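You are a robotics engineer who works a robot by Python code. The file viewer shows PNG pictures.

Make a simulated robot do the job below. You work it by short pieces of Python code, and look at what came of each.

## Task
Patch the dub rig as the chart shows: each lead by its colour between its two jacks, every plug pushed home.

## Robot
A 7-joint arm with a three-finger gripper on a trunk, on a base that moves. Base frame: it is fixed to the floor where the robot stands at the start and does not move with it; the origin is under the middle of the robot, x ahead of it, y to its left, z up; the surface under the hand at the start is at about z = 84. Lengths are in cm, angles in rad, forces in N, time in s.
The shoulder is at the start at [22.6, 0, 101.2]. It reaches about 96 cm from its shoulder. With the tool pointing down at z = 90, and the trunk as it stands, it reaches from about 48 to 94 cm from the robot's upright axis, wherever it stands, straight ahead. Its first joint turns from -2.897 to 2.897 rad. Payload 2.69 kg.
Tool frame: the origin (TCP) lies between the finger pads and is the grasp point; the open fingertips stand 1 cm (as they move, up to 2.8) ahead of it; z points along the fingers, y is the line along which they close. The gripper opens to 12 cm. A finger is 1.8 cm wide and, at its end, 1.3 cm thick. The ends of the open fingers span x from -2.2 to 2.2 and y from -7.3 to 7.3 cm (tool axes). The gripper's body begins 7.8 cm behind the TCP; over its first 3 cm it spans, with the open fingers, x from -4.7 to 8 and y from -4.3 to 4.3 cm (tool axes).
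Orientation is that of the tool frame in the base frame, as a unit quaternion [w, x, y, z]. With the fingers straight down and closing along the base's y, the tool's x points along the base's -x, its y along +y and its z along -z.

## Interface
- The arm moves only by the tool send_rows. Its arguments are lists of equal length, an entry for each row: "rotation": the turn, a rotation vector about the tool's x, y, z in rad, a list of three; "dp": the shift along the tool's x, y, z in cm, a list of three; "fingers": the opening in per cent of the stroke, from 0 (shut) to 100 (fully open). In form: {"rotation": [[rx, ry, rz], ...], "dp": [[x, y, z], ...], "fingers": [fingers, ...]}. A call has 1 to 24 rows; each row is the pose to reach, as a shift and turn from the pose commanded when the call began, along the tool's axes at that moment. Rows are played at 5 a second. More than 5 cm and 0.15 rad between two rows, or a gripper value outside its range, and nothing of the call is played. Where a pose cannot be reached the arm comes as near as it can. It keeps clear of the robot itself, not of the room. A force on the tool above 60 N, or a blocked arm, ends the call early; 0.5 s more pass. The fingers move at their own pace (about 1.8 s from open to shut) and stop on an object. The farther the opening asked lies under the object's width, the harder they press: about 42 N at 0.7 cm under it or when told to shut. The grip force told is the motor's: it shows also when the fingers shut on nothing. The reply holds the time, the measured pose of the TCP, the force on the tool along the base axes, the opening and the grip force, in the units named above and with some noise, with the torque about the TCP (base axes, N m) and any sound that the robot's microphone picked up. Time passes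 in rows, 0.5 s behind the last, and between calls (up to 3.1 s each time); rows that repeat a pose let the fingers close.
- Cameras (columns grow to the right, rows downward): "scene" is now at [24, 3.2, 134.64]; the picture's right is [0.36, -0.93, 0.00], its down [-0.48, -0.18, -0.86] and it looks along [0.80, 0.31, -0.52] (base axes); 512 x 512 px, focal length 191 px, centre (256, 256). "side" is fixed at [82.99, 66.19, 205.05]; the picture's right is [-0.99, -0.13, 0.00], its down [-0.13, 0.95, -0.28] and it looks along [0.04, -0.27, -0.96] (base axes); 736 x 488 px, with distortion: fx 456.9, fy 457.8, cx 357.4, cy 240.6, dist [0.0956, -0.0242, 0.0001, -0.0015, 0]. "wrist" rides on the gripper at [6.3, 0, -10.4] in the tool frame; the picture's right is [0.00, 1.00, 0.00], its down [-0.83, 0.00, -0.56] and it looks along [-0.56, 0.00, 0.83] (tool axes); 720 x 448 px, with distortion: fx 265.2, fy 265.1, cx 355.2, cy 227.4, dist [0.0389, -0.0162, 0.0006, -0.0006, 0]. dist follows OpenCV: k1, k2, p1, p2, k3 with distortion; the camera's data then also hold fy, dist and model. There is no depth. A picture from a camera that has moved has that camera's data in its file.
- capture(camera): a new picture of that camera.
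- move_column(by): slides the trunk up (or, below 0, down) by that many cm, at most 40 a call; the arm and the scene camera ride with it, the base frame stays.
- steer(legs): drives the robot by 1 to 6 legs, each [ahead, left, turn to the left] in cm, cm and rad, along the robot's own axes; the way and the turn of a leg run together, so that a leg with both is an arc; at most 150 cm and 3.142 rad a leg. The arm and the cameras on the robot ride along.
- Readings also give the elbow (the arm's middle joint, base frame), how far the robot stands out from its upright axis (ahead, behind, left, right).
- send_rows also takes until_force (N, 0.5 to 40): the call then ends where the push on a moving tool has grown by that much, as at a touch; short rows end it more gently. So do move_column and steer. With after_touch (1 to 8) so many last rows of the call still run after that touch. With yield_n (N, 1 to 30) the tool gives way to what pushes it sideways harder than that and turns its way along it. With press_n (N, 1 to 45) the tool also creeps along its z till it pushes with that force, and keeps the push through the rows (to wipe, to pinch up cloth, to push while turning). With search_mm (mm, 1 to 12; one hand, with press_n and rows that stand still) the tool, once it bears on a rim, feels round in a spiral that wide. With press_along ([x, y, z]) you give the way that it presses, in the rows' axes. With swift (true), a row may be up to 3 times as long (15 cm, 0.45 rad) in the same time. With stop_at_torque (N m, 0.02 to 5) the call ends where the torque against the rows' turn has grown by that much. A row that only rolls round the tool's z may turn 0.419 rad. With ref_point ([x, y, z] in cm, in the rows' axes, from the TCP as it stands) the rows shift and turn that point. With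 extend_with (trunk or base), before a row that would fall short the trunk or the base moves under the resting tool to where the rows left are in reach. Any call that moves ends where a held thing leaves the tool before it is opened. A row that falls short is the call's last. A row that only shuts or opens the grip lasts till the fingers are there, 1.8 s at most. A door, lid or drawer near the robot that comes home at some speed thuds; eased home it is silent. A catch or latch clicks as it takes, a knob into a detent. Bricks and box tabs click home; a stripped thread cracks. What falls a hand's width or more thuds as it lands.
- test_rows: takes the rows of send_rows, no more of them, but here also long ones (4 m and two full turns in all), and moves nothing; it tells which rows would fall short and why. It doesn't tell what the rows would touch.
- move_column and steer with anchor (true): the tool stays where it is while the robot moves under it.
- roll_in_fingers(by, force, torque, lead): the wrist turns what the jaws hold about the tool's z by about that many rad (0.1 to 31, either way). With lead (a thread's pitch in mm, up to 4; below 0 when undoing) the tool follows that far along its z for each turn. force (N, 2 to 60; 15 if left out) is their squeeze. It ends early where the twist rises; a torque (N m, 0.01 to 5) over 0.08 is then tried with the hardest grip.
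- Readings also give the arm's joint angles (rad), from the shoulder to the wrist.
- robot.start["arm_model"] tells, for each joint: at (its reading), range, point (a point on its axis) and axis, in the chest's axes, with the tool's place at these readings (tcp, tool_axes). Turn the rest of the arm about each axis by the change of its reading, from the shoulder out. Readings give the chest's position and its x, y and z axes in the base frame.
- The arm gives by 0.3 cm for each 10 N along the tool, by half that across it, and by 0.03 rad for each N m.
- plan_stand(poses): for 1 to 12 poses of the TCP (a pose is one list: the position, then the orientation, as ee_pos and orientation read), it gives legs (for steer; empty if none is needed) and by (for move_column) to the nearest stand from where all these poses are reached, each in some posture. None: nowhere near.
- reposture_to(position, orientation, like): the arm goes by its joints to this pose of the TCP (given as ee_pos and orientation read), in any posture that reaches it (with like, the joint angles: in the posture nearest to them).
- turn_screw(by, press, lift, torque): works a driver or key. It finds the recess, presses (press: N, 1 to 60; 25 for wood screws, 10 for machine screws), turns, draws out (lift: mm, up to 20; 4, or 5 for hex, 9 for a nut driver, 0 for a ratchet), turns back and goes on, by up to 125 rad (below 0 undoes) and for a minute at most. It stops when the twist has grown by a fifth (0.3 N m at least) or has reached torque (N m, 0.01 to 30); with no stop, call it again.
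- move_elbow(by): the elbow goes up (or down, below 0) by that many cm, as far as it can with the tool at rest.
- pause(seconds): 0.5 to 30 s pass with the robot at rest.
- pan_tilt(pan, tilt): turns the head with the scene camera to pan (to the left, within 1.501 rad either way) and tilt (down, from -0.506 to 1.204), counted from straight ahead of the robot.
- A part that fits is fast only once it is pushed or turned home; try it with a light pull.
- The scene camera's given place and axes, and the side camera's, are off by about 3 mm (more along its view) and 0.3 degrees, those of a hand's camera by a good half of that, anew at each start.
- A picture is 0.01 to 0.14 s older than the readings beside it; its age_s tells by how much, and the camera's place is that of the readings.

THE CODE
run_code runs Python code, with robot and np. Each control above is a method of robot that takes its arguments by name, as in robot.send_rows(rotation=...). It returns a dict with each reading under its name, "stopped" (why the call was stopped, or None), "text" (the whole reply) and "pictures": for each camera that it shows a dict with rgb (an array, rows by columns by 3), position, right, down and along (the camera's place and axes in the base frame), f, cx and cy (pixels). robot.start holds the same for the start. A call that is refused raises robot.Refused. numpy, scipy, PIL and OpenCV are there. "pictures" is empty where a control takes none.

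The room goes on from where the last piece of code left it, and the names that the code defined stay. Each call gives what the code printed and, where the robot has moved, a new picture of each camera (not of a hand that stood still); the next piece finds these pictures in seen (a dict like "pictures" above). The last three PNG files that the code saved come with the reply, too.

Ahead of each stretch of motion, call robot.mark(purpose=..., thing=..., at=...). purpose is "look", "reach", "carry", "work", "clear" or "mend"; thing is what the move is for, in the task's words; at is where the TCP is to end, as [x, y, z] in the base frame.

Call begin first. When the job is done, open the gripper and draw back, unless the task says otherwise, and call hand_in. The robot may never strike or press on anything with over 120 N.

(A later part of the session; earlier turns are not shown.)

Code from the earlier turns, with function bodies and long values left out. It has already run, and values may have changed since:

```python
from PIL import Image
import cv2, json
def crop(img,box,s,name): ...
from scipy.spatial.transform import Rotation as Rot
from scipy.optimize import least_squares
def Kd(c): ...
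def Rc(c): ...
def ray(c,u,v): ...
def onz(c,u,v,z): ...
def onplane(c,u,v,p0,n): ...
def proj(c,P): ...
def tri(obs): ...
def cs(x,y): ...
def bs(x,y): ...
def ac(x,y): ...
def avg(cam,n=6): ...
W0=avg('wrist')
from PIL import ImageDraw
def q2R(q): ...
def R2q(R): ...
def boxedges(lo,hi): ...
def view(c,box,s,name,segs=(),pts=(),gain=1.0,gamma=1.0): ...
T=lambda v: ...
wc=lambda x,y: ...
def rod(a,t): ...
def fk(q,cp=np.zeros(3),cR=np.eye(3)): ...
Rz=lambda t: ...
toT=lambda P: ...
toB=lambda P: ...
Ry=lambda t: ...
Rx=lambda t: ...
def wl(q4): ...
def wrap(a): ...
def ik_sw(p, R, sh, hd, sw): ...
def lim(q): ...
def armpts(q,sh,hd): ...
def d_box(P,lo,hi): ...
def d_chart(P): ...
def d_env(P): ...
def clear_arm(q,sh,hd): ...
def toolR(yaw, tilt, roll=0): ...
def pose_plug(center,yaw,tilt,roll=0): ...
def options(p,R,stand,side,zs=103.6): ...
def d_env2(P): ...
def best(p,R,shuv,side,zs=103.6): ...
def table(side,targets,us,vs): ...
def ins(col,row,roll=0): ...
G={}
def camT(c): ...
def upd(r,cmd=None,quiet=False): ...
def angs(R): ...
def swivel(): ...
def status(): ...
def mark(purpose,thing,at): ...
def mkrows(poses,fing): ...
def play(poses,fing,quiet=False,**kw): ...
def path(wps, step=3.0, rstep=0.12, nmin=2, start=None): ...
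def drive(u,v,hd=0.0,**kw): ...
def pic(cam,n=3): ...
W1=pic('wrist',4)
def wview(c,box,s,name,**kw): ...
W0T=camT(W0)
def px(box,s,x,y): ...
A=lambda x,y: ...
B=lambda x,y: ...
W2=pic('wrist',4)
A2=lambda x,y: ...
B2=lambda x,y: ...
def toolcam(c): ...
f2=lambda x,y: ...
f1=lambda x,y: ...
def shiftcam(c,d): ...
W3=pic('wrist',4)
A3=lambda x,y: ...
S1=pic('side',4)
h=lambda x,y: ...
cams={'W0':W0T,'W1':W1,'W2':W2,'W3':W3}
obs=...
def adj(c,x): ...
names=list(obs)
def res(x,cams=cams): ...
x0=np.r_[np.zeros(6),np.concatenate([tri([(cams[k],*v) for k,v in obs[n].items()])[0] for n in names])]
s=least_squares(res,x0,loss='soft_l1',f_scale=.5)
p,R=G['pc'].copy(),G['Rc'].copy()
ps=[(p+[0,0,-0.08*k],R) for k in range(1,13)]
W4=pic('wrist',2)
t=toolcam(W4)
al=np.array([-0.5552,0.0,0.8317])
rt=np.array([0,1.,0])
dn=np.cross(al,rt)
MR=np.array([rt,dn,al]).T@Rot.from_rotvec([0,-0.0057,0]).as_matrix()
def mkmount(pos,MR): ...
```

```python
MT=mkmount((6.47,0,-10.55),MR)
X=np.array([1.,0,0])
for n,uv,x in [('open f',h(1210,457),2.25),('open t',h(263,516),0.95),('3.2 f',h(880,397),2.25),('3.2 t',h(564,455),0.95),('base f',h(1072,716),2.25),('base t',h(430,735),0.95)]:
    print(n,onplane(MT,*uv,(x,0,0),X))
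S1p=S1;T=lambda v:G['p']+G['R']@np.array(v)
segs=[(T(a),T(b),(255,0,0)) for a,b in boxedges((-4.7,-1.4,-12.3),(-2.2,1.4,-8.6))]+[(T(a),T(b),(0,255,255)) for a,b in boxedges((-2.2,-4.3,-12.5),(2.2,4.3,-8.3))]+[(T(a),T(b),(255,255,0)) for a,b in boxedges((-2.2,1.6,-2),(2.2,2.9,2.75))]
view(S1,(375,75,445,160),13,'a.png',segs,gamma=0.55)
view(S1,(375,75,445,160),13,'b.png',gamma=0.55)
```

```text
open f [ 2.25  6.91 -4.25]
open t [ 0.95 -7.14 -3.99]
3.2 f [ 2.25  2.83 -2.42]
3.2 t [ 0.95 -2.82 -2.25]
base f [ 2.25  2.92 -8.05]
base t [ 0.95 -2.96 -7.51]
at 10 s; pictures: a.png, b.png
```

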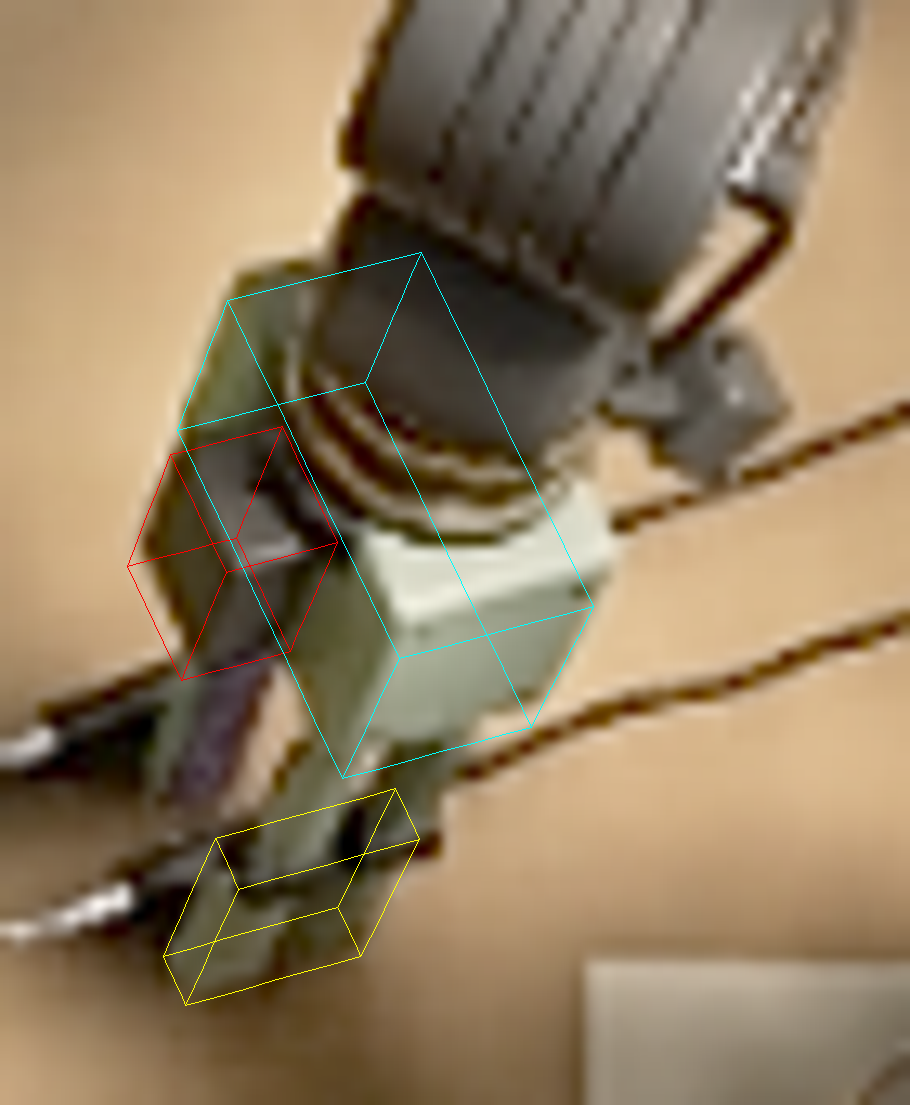

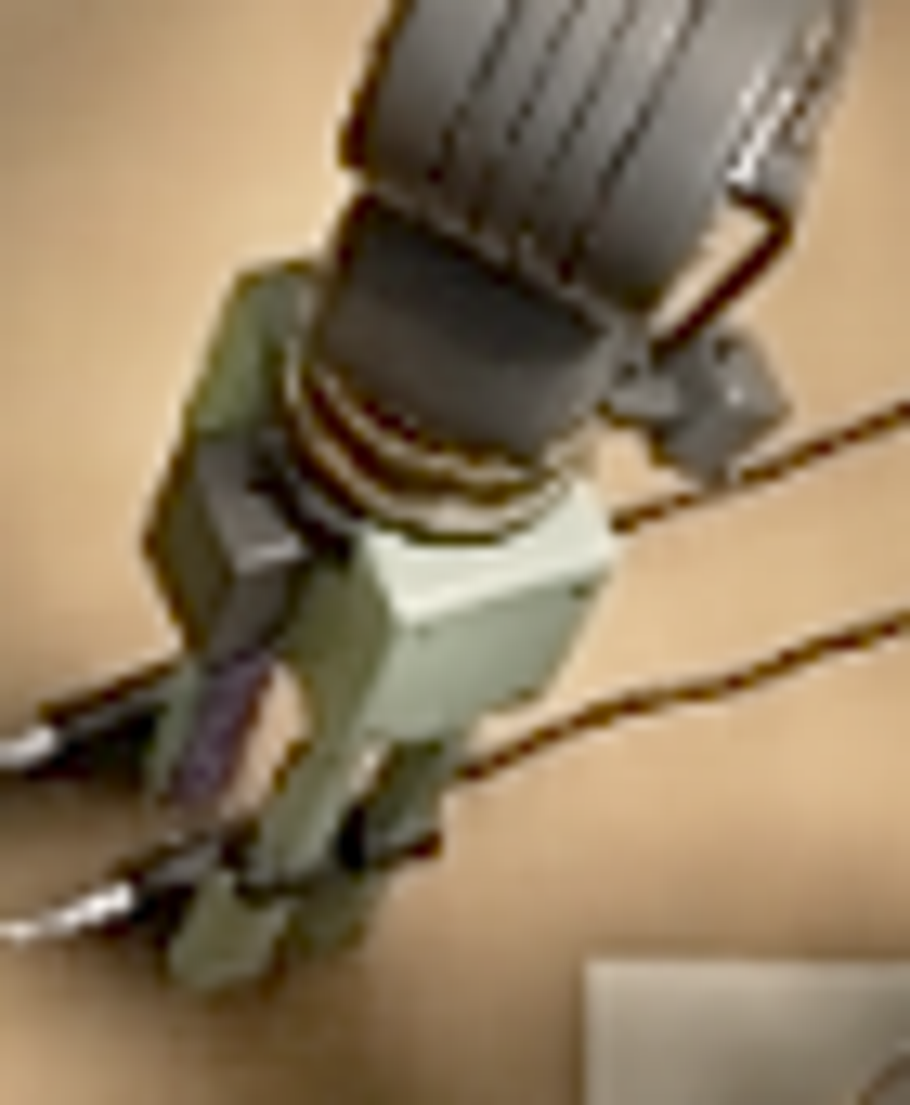

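```python
p,R=G['pc'].copy(),G['Rc'].copy()
r=play([(p+[0,0,-0.04],R),(p+[0,0,-0.10],R),(p+[0,0,-0.13],R),(p+[0,0,-0.13],R),(p+[0,0,-0.13],R)],0)
W5=pic('wrist',4)
view(W5,(270,120,450,330),5,'a.png',gamma=0.5)
```

```text
t=11.8 stop=None p=[80.88 -9.05 87.14] ang=[23.   10.97 -0.17] err=[0.03 0.12 0.15] w=1.4 gf=42.0 F=[0.15 0.39 2.1 ] M=[0.01 0.01 0.  ]
   q=[ 0.94  1.72 -1.42  2.04 -1.49  1.49 -2.42] sw=-87 E=[ 58.1  -41.58 107.21] W=[ 76.72 -10.73 110.39] sh=[ 34.31 -14.98 101.28] hd=-0.004 clr=2.9
    {'mean force': [0.35, 0.17, 2.33], "joints allow a turn about the tool's z of": [5.411, -0.524]}
at 12 s; pictures: scene, wrist, side, a.png
```

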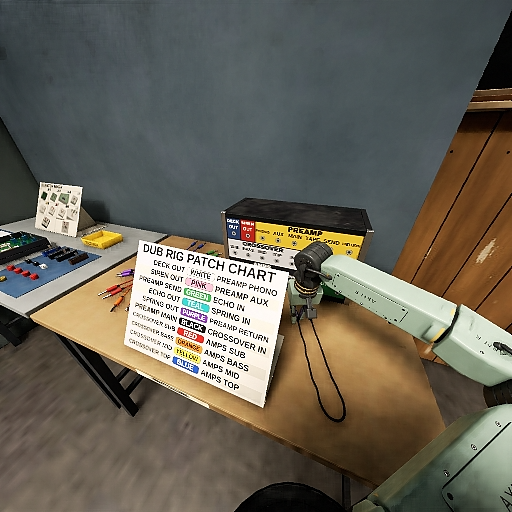

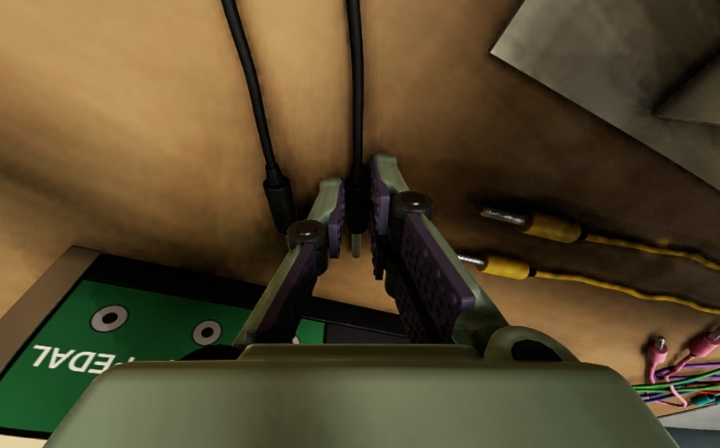

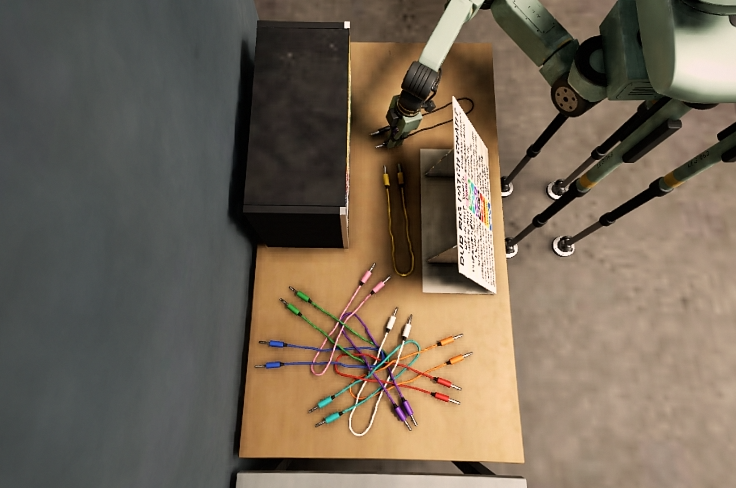

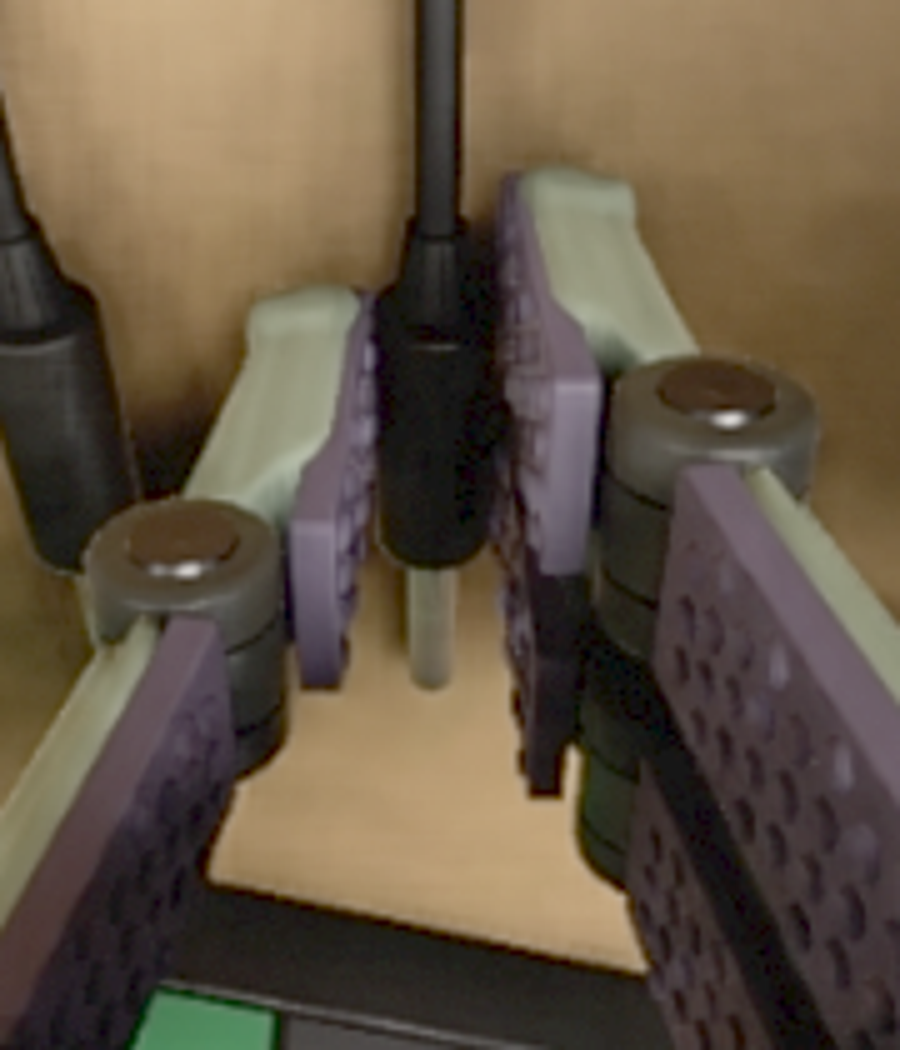

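```python
tipT=np.array([-5.0,-0.03,3.45])
def pose_tip(tip,yaw,tilt,roll=0):
    R=toolR(*np.radians([yaw,tilt,roll]));return np.array(tip)-R@tipT,R
p,R=pose_tip((91.8,-3.45,96.4),0,11)
mark('carry','black lead, first plug to CROSSOVER IN',p)
a0=angs(G['Rc'])
ps=path([(G['pc']+[0.15,0.1,2.5],a0),(p,(0,11,0))],step=2.2)
r=play(ps,0)
W6=pic('wrist',4)
view(W6,(270,120,450,330),5,'a.png',gamma=0.7)
```

```text
t=14.0 stop=None p=[86.32 -3.17 98.91] ang=[-0.03 10.91  0.07] err=[0.09 0.25 0.08] w=1.4 gf=41.9 F=[ 0.82  0.1  -0.7 ] M=[-0.03  0.01  0.03]
   q=[ 0.66  1.94 -1.35  1.68 -1.34  1.64 -2.07] sw=-81 E=[ 62.57 -32.83 115.11] W=[ 81.77  -3.   122.18] sh=[ 34.32 -14.97 101.27] hd=-0.004 clr=7.6
    {"joints allow a turn about the tool's z of": [5.061, -0.873]}
at 14 s; pictures: scene, wrist, side, a.png
```

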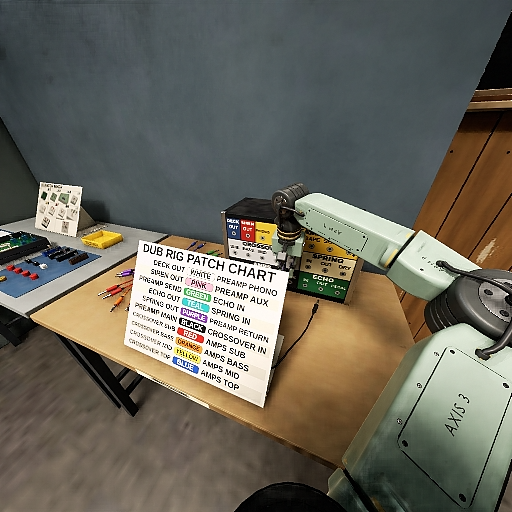

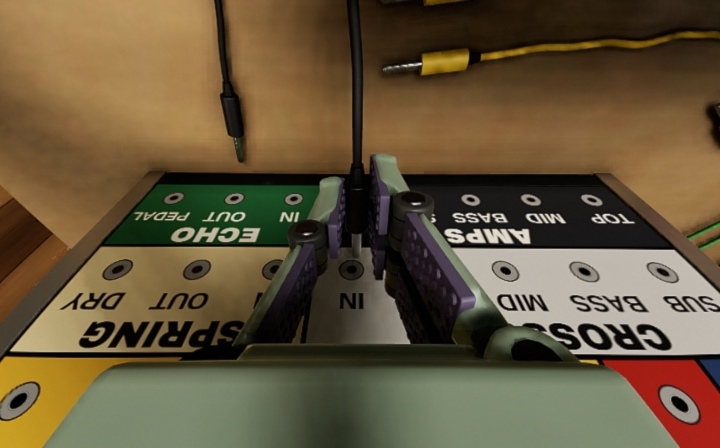

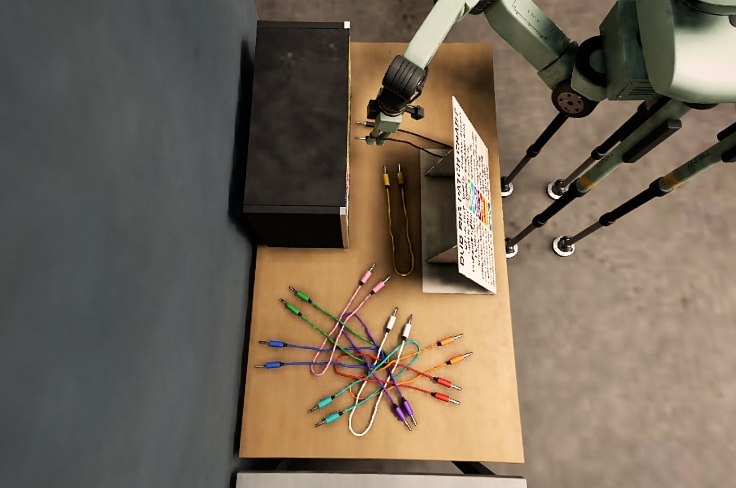

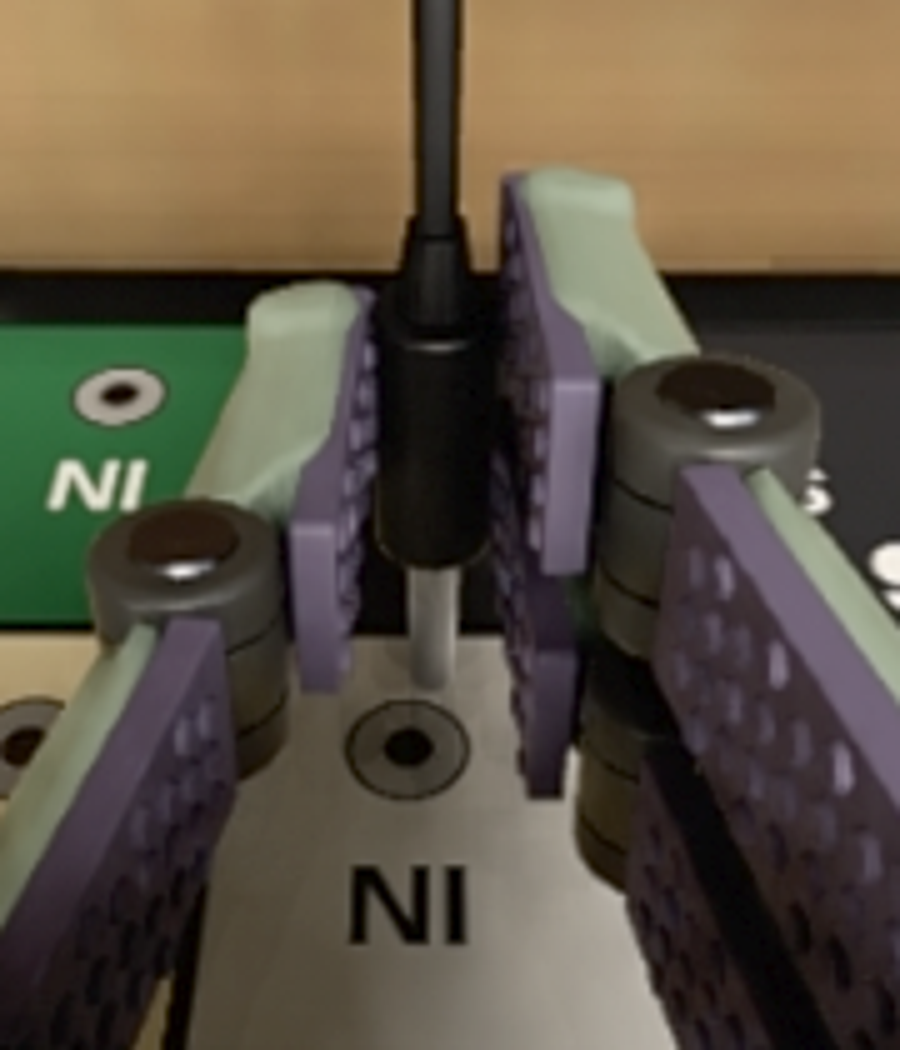

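```python
from scipy import ndimage as ndi
GRID=dict(u=93.6,v0=18.55,pv=5.5,zb=88.3,pz=8.05)
def jack(n,g=None):
    g=g or GRID;return np.array([g['u'],g['v0']-g['pv']*(int(n[1])-1),g['zb']+g['pz']*'bmt'.index(n[0])])
JN=[r+str(c) for r in 'bmt' for c in range(1,9)]
def sample(c,P,ch=None):
    uv=proj(c,P.reshape(-1,3)).astype(np.float32).reshape(P.shape[:-1]+(2,))
    return cv2.remap(c['rgb'].astype(np.float32),uv[...,0],uv[...,1],cv2.INTER_CUBIC,borderValue=0)
_k=np.arange(-17,18)/20;_rr=np.hypot(*np.meshgrid(_k,_k))
TEM=ndi.gaussian_filter((_rr>0.33).astype(np.float32),1.3);MSK=(_rr<0.8).astype(np.float32)
def findjack(c,n,rad=0.9):
    J=jack(n)
    if (J-c['position'])@c['along']<3: return None
    uv=proj(c,J)
    if not(8<uv[0]<712 and 8<uv[1]<440): return None
    k=np.arange(-17-int(rad*20),18+int(rad*20))/20;a,b=np.meshgrid(k,k)
    im=sample(c,J+np.stack([0*a,a,b],-1)).mean(-1)
    m=np.nan_to_num(cv2.matchTemplate(im,TEM,cv2.TM_CCOEFF_NORMED,mask=MSK),nan=0,posinf=0,neginf=0)
    i,j=np.unravel_index(m.argmax(),m.shape)
    if i in(0,m.shape[0]-1) or j in(0,m.shape[1]-1): return None
    di=0.5*(m[i-1,j]-m[i+1,j])/(m[i-1,j]-2*m[i,j]+m[i+1,j]);dj=0.5*(m[i,j-1]-m[i,j+1])/(m[i,j-1]-2*m[i,j]+m[i,j+1])
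    P=J+[0,(j+dj)/20-int(rad*20)/20,(i+di)/20-int(rad*20)/20]
    return proj(c,P),m[i,j],P
def alljacks(c,thr=0.85,rad=0.9):
    o={}
    for n in JN:
        f=findjack(c,n,rad)
        if f and f[1]>thr: o[n]=f
    return o
JO={}
for k,c in dict(W1=W1,W2=W2,W3=W3,W6=W6).items():
    JO[k]=alljacks(c);print(k)
    for n,f in JO[k].items(): print('  ',n,f[0],round(float(f[1]),2),f[2])
```

```text
W1
   b1 [646.43 345.86] 0.94 [93.6  18.55 88.22]
   b2 [606.65 345.82] 0.94 [93.6  12.99 88.21]
   m1 [704.56 408.62] 0.96 [93.6  18.53 96.35]
   m2 [660.02 410.46] 0.96 [93.6  12.97 96.35]
W2
   b5 [358.48 281.76] 0.96 [93.6  -3.43 88.26]
   b7 [240.07 254.08] 0.93 [ 93.6  -14.39  88.27]
   b8 [166.24 237.06] 0.92 [ 93.6  -19.88  88.27]
   m8 [ 95.86 341.66] 0.95 [ 93.6  -19.85  96.32]
W3
   b7 [207.56 330.7 ] 0.93 [ 93.6  -14.47  88.28]
   b8 [110.44 316.26] 0.89 [ 93.6  -19.93  88.28]
W6
   b1 [591.37 199.56] 0.94 [93.6  18.34 88.65]
   b2 [530.46 199.38] 0.94 [93.6  12.87 88.65]
   b3 [470.32 199.28] 0.94 [93.6   7.42 88.66]
   b6 [293.41 198.5 ] 0.93 [93.6  -8.92 88.66]
   b7 [233.93 198.06] 0.93 [ 93.6  -14.35  88.66]
   b8 [173.52 197.56] 0.92 [ 93.6  -19.78  88.66]
   m1 [662.38 271.73] 0.95 [93.6  18.32 96.66]
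   m2 [583.98 271.12] 0.96 [93.6  12.87 96.65]
   m3 [505.01 270.28] 0.96 [93.6   7.41 96.65]
   m5 [351.33 269.09] 0.87 [93.6  -3.46 96.64]
   m7 [196.79 268.88] 0.91 [ 93.6  -14.34  96.64]
   m8 [117.47 269.02] 0.93 [ 93.6  -19.77  96.65]
   t2 [679.04 403.56] 0.95 [ 93.6   12.83 104.64]
   t8 [ 18.29 400.12] 0.94 [ 93.6  -19.74 104.59]
at 14 s; pictures: none, as the robot has not moved
```

```python
def pert(c,x):
    R=Rot.from_rotvec(x[3:6]).as_matrix();d=dict(c);d.update(position=c['position']+x[:3],right=R@c['right'],down=R@c['down'],along=R@c['along']);return d
def toolcamera(c,MT_=None):
    m=MT_ or MT;d=dict(c);R=c['tR'];d.update(position=c['tp']+R@m['position'],right=R@m['right'],down=R@m['down'],along=R@m['along']);return d
V=dict(W1=W1,W2=W2,W3=W3,W6=W6)
for mode in ('given','tool'):
    def res(x):
        g=dict(u=x[0],v0=x[1],pv=x[2],zb=x[3],pz=x[4]);out=[x[6:9]/0.12,x[9:12]/0.002]
        for i,(k,c) in enumerate(V.items()):
            e=x[12+6*i:18+6*i];cc=pert(adj(c if mode=='given' else toolcamera(c),x[6:12]),e);out+=[e[:3]/0.08,e[3:]/0.002]
            for n,f in JO[k].items():
                J=jack(n,g);J[0]+=x[5]*J[1];out.append((proj(cc,J)-f[0])/0.2)
        return np.concatenate(out)
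    x0=np.r_[93.6,18.5,5.5,88.3,8.05,0,np.zeros(6+6*len(V))]
    s=least_squares(res,x0);cov=np.linalg.inv(s.jac.T@s.jac)
    print(mode,np.round(s.x[:12],4).tolist(),np.round(np.sqrt(np.diag(cov))[:6],3).tolist(),2*s.cost,len(s.fun)-len(x0));print(np.round(s.x[12:].reshape(-1,6)*[1,1,1,57,57,57],2))
```

```text
given [93.9646, 19.0331, 5.5999, 88.101, 8.2038, -0.0021, 0.0363, -0.0682, -0.0848, -0.0019, -0.0006, -0.0005] [0.148, 0.194, 0.029, 0.158, 0.042, 0.003] 17.6810389923177 42
[[ 0.03  0.03  0.01  0.03 -0.02  0.  ]
 [ 0.01 -0.1   0.06  0.   -0.09 -0.03]
 [-0.02 -0.02 -0.02 -0.01  0.02 -0.02]
 [-0.01  0.09 -0.05 -0.03 -0.02  0.04]]
tool [93.9086, 18.9167, 5.6154, 88.0864, 8.227, 0.0067, 0.0025, -0.0637, -0.0501, -0.0029, 0.002, 0.0005] [0.148, 0.194, 0.029, 0.158, 0.042, 0.003] 18.63153278508013 42
[[-0.02  0.06  0.05  0.12 -0.02  0.09]
 [ 0.01 -0.11 -0.01  0.01 -0.03 -0.07]
 [ 0.    0.04  0.01  0.02 -0.01  0.03]
 [ 0.01  0.01 -0.04 -0.01 -0.1  -0.01]]
at 14 s; pictures: none, as the robot has not moved
```

```python
GRID.update(u=93.95,v0=19.0,pv=5.6,zb=88.1,pz=8.2)
def pnp(c,thr=0.88,verbose=True,rad=0.9):
    o=alljacks(c,thr,rad)
    def res(e):
        cc=pert(c,e);return np.concatenate([e[:3]/0.2,e[3:]/0.003]+[(proj(cc,jack(n))-f[0])/0.2 for n,f in o.items()])
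    s=least_squares(res,np.zeros(6),loss='soft_l1',f_scale=1.5);cc=pert(c,s.x)
    if verbose: print('pnp',list(o),'corr',s.x[:3],np.degrees(s.x[3:]),'rms px',round(0.2*np.sqrt(np.mean(s.fun[6:]**2)),2) if o else None)
    return cc
def toolfrom(cc):
    R=Rc(cc).T@Rc(MT);return cc['position']-R@MT['position'],R
def plugin(uv_tip,uv_rear,tilt=11,zb=2.43):
    n=np.array([-np.sin(np.radians(tilt)),0,-np.cos(np.radians(tilt))])
    return [onplane(MT,*uv,(0,0,zb),n) for uv in (uv_tip,uv_rear)]
cc=pnp(W6);pv_,Rv=toolfrom(cc);print('tool by panel',pv_,angs(Rv),'reading',G['p'],angs(G['R']))
tp,re=plugin(A3(432,673),A3(437,316));print(tp,re,np.linalg.norm(tp-re))
T_=pv_+Rv@tp;D=Rv@(tp-re);D/=np.linalg.norm(D);print('tip',T_,'dir',np.round(D,3).tolist(),'jack',jack('m5'),'miss',jack('m5')-T_)
view(W6,(335,225,380,290),16,'a.png',gamma=0.6)
```

```text
pnp ['b1', 'b2', 'b3', 'b6', 'b7', 'b8', 'm1', 'm2', 'm3', 'm7', 'm8', 't2', 't8'] corr [-0.14  0.13 -0.05] [-0.08 -0.13 -0.1 ] rms px 0.09
tool by panel [86.4  -3.04 98.85] [ 0.4  11.19 -0.01] reading [86.32 -3.17 98.91] [-0.03 10.91  0.07]
[-5.02 -0.05  3.41] [0.71 0.01 2.29] 5.84032193760548
tip [91.99 -3.05 96.48] dir [1.0, -0.004, 0.003] jack [93.95 -3.4  96.3 ] miss [ 1.96 -0.35 -0.18]
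at 14 s; pictures: a.png
```

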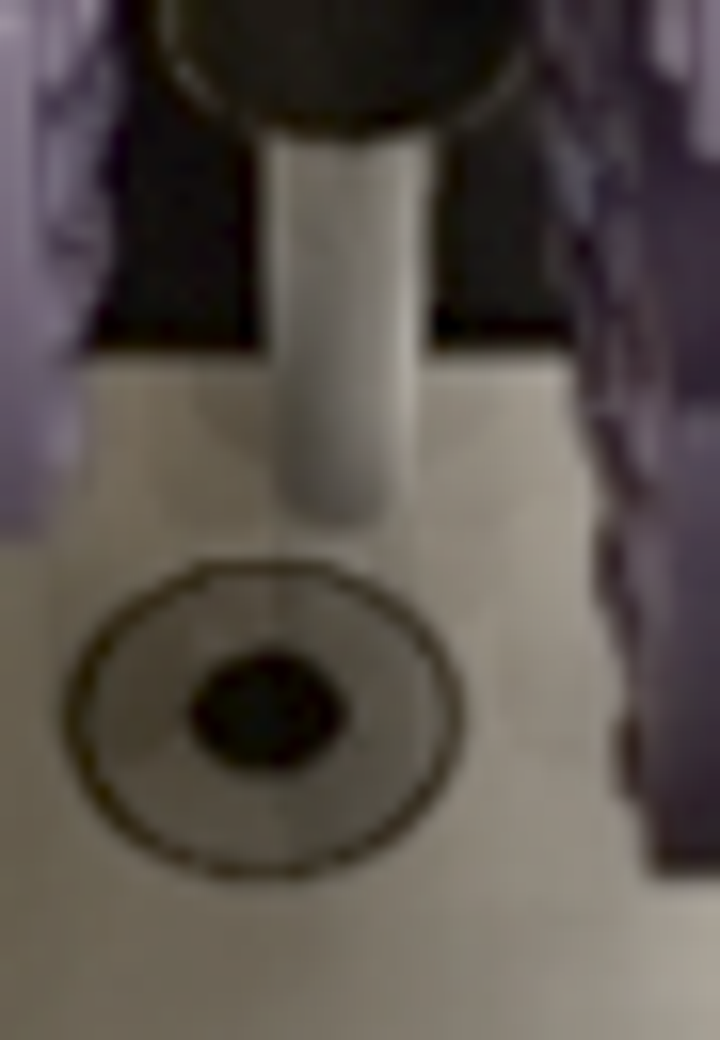

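```python
p,R=G['pc'].copy(),G['Rc'].copy();m=jack('m5')-T_
mark('work','black lead, first plug into CROSSOVER IN',p+m+[2.6,0,0])
ps=[(p+[0.4,m[1]*.5,m[2]*.5],R),(p+[0.9,m[1],m[2]],R),(p+[1.3,m[1],m[2]],R)]+[(p+[x,m[1],m[2]],R) for x in np.arange(1.55,3.2,0.16)]
r=play(ps,0,until_force=4.0)
W7=pic('wrist',3);cc=pnp(W7);pv_,Rv=toolfrom(cc);print('tool by panel',pv_,angs(Rv),'tip-jack',pv_+Rv@tp-jack('m5'))
view(W7,(320,170,395,290),9,'a.png',gamma=0.6)
```

```text
t=15.7 stop=stopped in row 6: the force on the tool changed by as much as was asked; the commanded pose now lies on the row's line, as far along as the tool got p=[87.67 -3.5  98.7 ] ang=[ 0.09 10.81 -0.04] err=[0. 0. 0.] w=1.4 gf=42.1 F=[-1.37  0.36 -0.5 ] M=[0.02 0.02 0.02]
   q=[ 0.65  1.93 -1.37  1.64 -1.35  1.64 -2.11] sw=-82 E=[ 62.91 -32.59 114.73] W=[ 83.15  -3.47 121.87] sh=[ 34.32 -14.98 101.27] hd=-0.004 clr=7.7
    {"joints allow a turn about the tool's z of": [5.061, -0.873], 'stopped in row 6': "the force on the tool changed by as much as was asked; the commanded pose now lies on the row's line, as far along as the tool got"}
pnp ['b1', 'b2', 'b3', 'b6', 'b7', 'b8', 'm1', 'm2', 'm3', 'm6', 'm7', 'm8'] corr [-0.13  0.04  0.09] [-0.   -0.1  -0.09] rms px 0.08
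tool by panel [87.75 -3.45 98.59] [ 0.6  11.17 -0.12] tip-jack [-0.61 -0.04 -0.08]
at 16 s; pictures: scene, wrist, side, a.png
```

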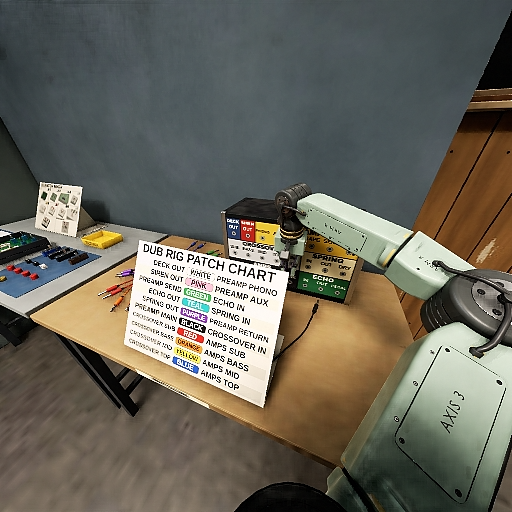

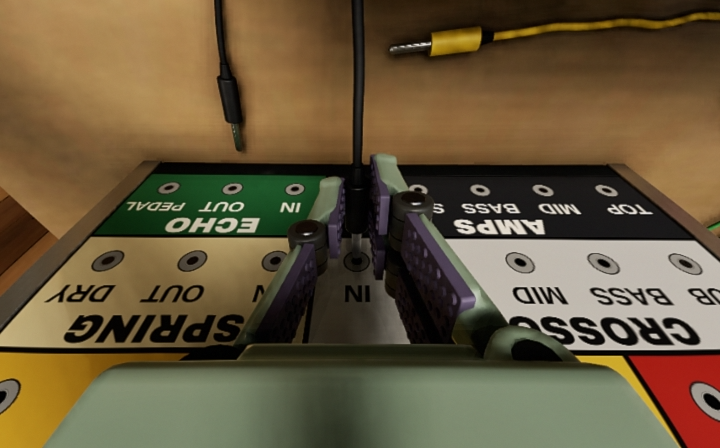

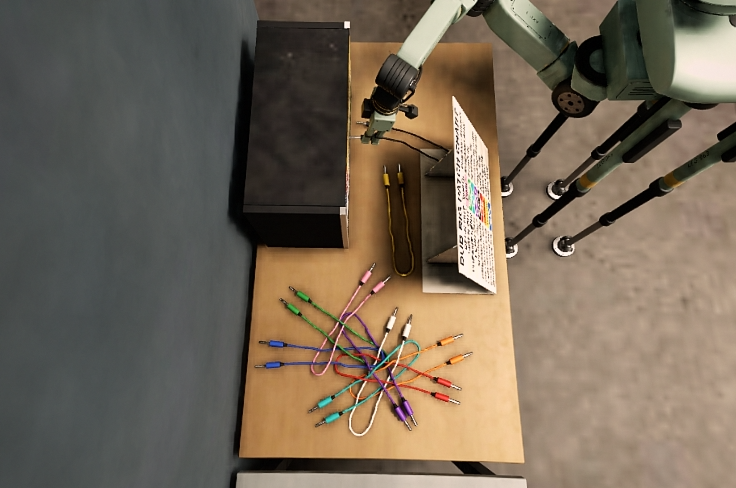

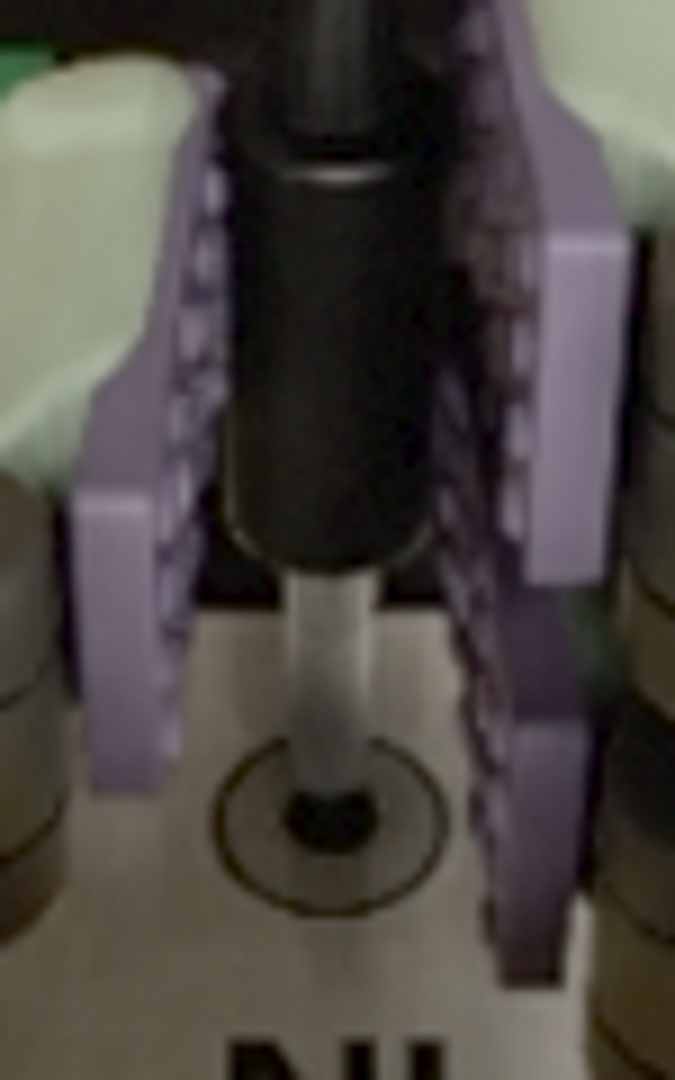

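```python
S2=pic('side',6)
T=lambda v:pv_+Rv@np.array(v)
segs=[(T(tp),T(re),(255,0,0)),(jack('m5')+[0,-8,0],jack('m5')+[0,8,0],(0,255,255)),((93.95,-24,84),(93.95,22,84),(0,255,0)),((93.95,-24,113),(93.95,22,113),(255,255,0))]
view(S2,(335,100,405,160),14,'a.png',segs,gamma=0.6)
view(S2,(335,100,405,160),14,'b.png',gamma=0.6)
view(W7,(335,225,380,290),16,'c.png',gamma=0.5)
```

```text
at 16 s; pictures: a.png, b.png, c.png
```

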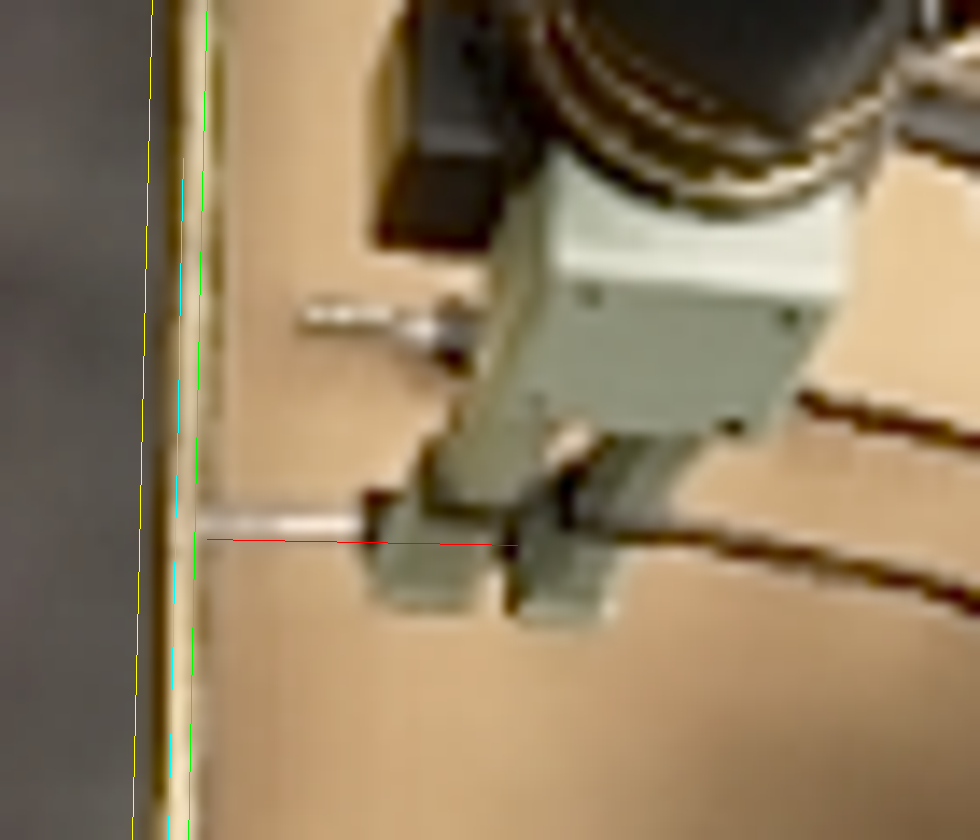

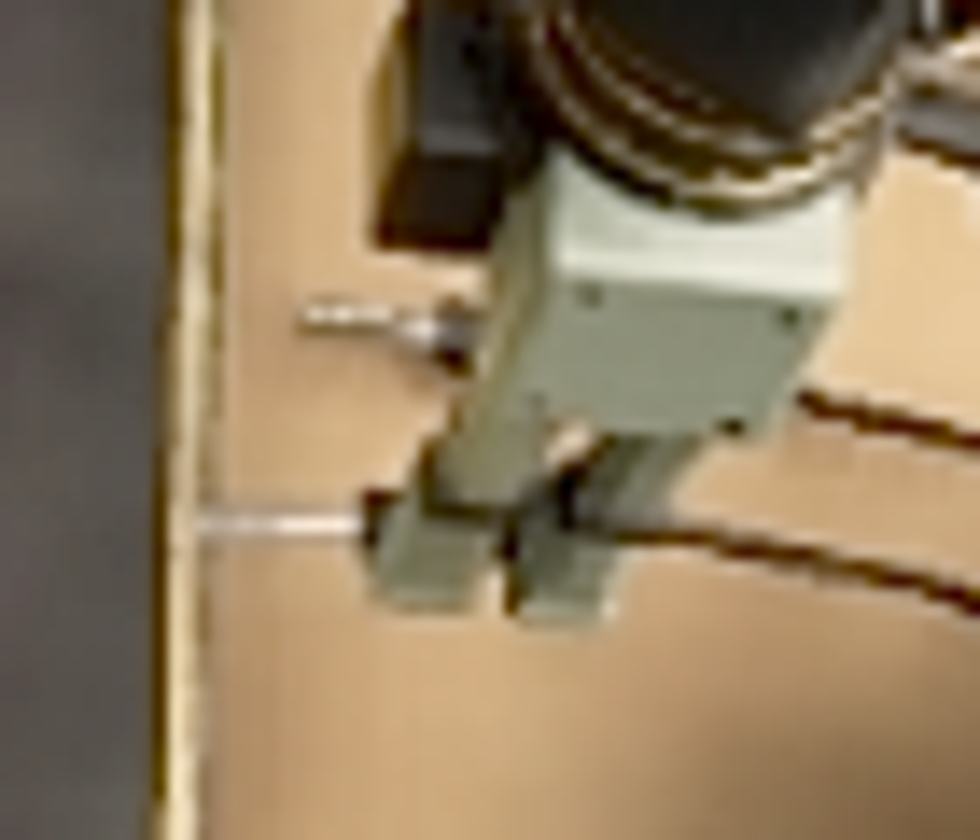

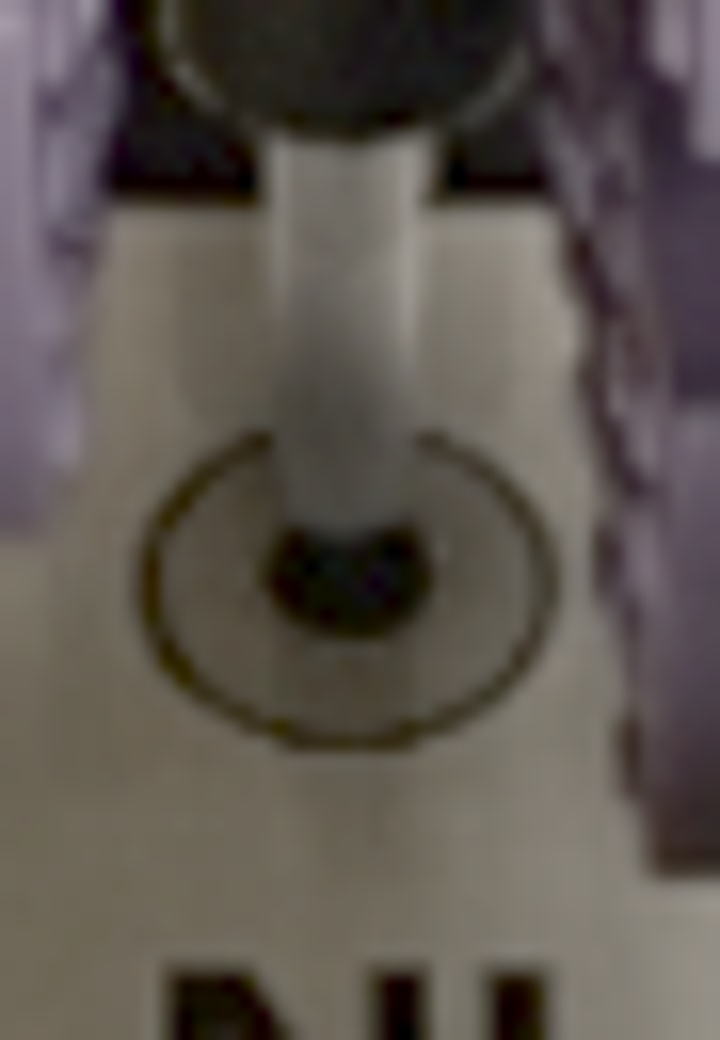

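```python
DIM=dict(lp=3.0,rp=0.3175,lb=3.4,rb=0.7)
def pdir(yaw,pitch): return np.array([np.cos(yaw)*np.cos(pitch),np.sin(yaw)*np.cos(pitch),np.sin(pitch)])
def contour(c,F,d,dim=None):
    # F: centre of the barrel's front face, d: axis toward the tip. Returns 3D outline points and tangents, with part names
    m=dim or DIM;o=np.array(c['position'])-F;oa=o@d;op=o-oa*d;D=np.linalg.norm(op);e1=op/D;e2=np.cross(d,e1);P=[];Tn=[];K=[]
    def side(r,ss,k):
        a=np.arccos(r/D)
        for sg in(1,-1):
            for s in ss: P.append(F+s*d+r*(np.cos(a)*e1+sg*np.sin(a)*e2));Tn.append(d);K.append(k)
    def arc(r,s,angs_,k):
        for a in np.radians(angs_): P.append(F+s*d+r*(np.cos(a)*e1+np.sin(a)*e2));Tn.append(-np.sin(a)*e1+np.cos(a)*e2);K.append(k)
    side(m['rb'],-m['lb']*np.linspace(.12,.88,7),'bs');side(m['rp'],m['lp']*np.linspace(.35,.85,4),'ps')
    arc(m['rp'],m['lp'],[-35,-12,12,35] if oa<m['lp'] else [145,168,192,215],'tip')
    arc(m['rb'],0,[-62,-48,-10,10,48,62],'bf')
    arc(m['rb'],-m['lb'],[-60,-45,-30,-10,10,30,45,60],'br')
    return np.array(P),np.array(Tn),np.array(K)
def edges(c,F,d,dim=None,rng=2.5,gamma=0.7):
    P,Tn,K=contour(c,F,d,dim);uv=proj(c,P);t=proj(c,P+0.02*Tn)-uv;t/=np.linalg.norm(t,axis=1)[:,None];n=np.stack([-t[:,1],t[:,0]],1)
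    s=np.arange(-rng-.5,rng+.51,.25);im=(255*(c['rgb']/255.)**gamma).astype(np.float32);pr=0
    for w in(-.6,0,.6):
        X=(uv[:,None]+s[None,:,None]*n[:,None]+w*t[:,None]).astype(np.float32);pr=pr+cv2.remap(im,X[...,0],X[...,1],cv2.INTER_CUBIC)/3
    g=np.linalg.norm(pr[:,4:]-pr[:,:-4],axis=-1);sc=s[2:-2];i=g.argmax(1);ok=(i>0)&(i<len(sc)-1);i=np.clip(i,1,len(sc)-2);a=np.arange(len(i))
    den=g[a,i-1]-2*g[a,i]+g[a,i+1];off=sc[i]+0.25*np.clip(0.5*(g[a,i-1]-g[a,i+1])/np.where(den<0,den,-1e9),-1,1)
    return uv+off[:,None]*n,n,ok*np.minimum(g[a,i]/15,1),K
def drawplug(c,F,d,name,s=12,dim=None,gamma=0.6,E=None):
    P,Tn,K=contour(c,F,d,dim);uv=proj(c,P);lo=np.floor(uv.min(0)-14).astype(int);hi=np.ceil(uv.max(0)+14).astype(int);box=(lo[0],lo[1],hi[0],hi[1])
    s=min(s,int(900/max(hi-lo)));view(c,box,s,name,gamma=gamma);im=Image.open(name);dr=ImageDraw.Draw(im)
    for x,y in (uv+.5-lo)*s: dr.ellipse([x-2,y-2,x+2,y+2],fill=(255,0,0))
    if E is not None:
        for (x,y),w in zip((E[0]+.5-lo)*s,E[2]):
            if w>.3: dr.ellipse([x-1.5,y-1.5,x+1.5,y+1.5],fill=(0,255,255))
    im.save(name)
def montage(names,out):
    ims=[Image.open(n) for n in names];W_=sum(i.width for i in ims);H=max(i.height for i in ims);m=Image.new('RGB',(W_,H));x=0
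    for i in ims: m.paste(i,(x,0));x+=i.width
    m.save(out)
CP={k:pnp(c) for k,c in dict(W1=W1,W2=W2,W3=W3,W6=W6,W7=W7).items()}
for n,o in [('b tip',{'W1':A(786,640),'W2':A2(506,672),'W3':A3(428,668)}),('b front',{'W1':A(742,480),'W2':A2(509,492),'W3':A3(429,530)}),('b rear',{'W1':A(672,255),'W2':A2(510,222),'W3':A3(427,311)}),('ytip',obs['ytip']),('yfront',obs['yfront']),('foot',obs['footR']),('spot',obs['spot'])]:
    print(n,tri([(CP[k],*uv) for k,uv in o.items()]))
tc=onplane(CP['W7'],356.0,254.1,jack('m5'),X);print('tip on panel',tc-jack('m5'),'in tool',Rv.T@(tc-pv_))
view(W7,(380,15,510,75),10,'a.png',gamma=0.6)
view(W7,(200,55,270,165),9,'b.png',gamma=0.6)
```

```text
pnp ['b1', 'b2', 'm1', 'm2'] corr [0.03 0.11 0.07] [-0.03 -0.06  0.01] rms px 0.04
pnp ['b5', 'b7', 'b8', 'm8'] corr [-0.11 -0.19  0.1 ] [ 0.09 -0.1   0.  ] rms px 0.06
pnp ['b7', 'b8'] corr [-0.17 -0.06  0.03] [-0.    0.01 -0.04] rms px 0.03
pnp ['b1', 'b2', 'b3', 'b6', 'b7', 'b8', 'm1', 'm2', 'm3', 'm7', 'm8', 't2', 't8'] corr [-0.14  0.13 -0.05] [-0.08 -0.13 -0.1 ] rms px 0.09
pnp ['b1', 'b2', 'b3', 'b6', 'b7', 'b8', 'm1', 'm2', 'm3', 'm6', 'm7', 'm8'] corr [-0.13  0.04  0.09] [-0.   -0.1  -0.09] rms px 0.08
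b tip (array([86.44, -6.77, 84.43]), [0.02, 0.01, 0.01])
b front (array([83.82, -7.88, 84.57]), [0.02, 0.01, 0.01])
b rear (array([80.98, -9.11, 84.2 ]), [0.05, 0.05, 0.1])
ytip (array([79.81, -1.43, 84.44]), [0.02, 0.02])
yfront (array([79.56,  1.53, 84.28]), [0.02, 0.02])
foot (array([ 93.83, -24.73,  83.73]), [0.0, 0.01, 0.01])
spot (array([77.81, 13.04, 83.37]), [0.02, 0.02])
tip on panel [ 0.   -0.03 -0.58] in tool [-5.53 -0.05  4.02]
at 16 s; pictures: a.png, b.png
```

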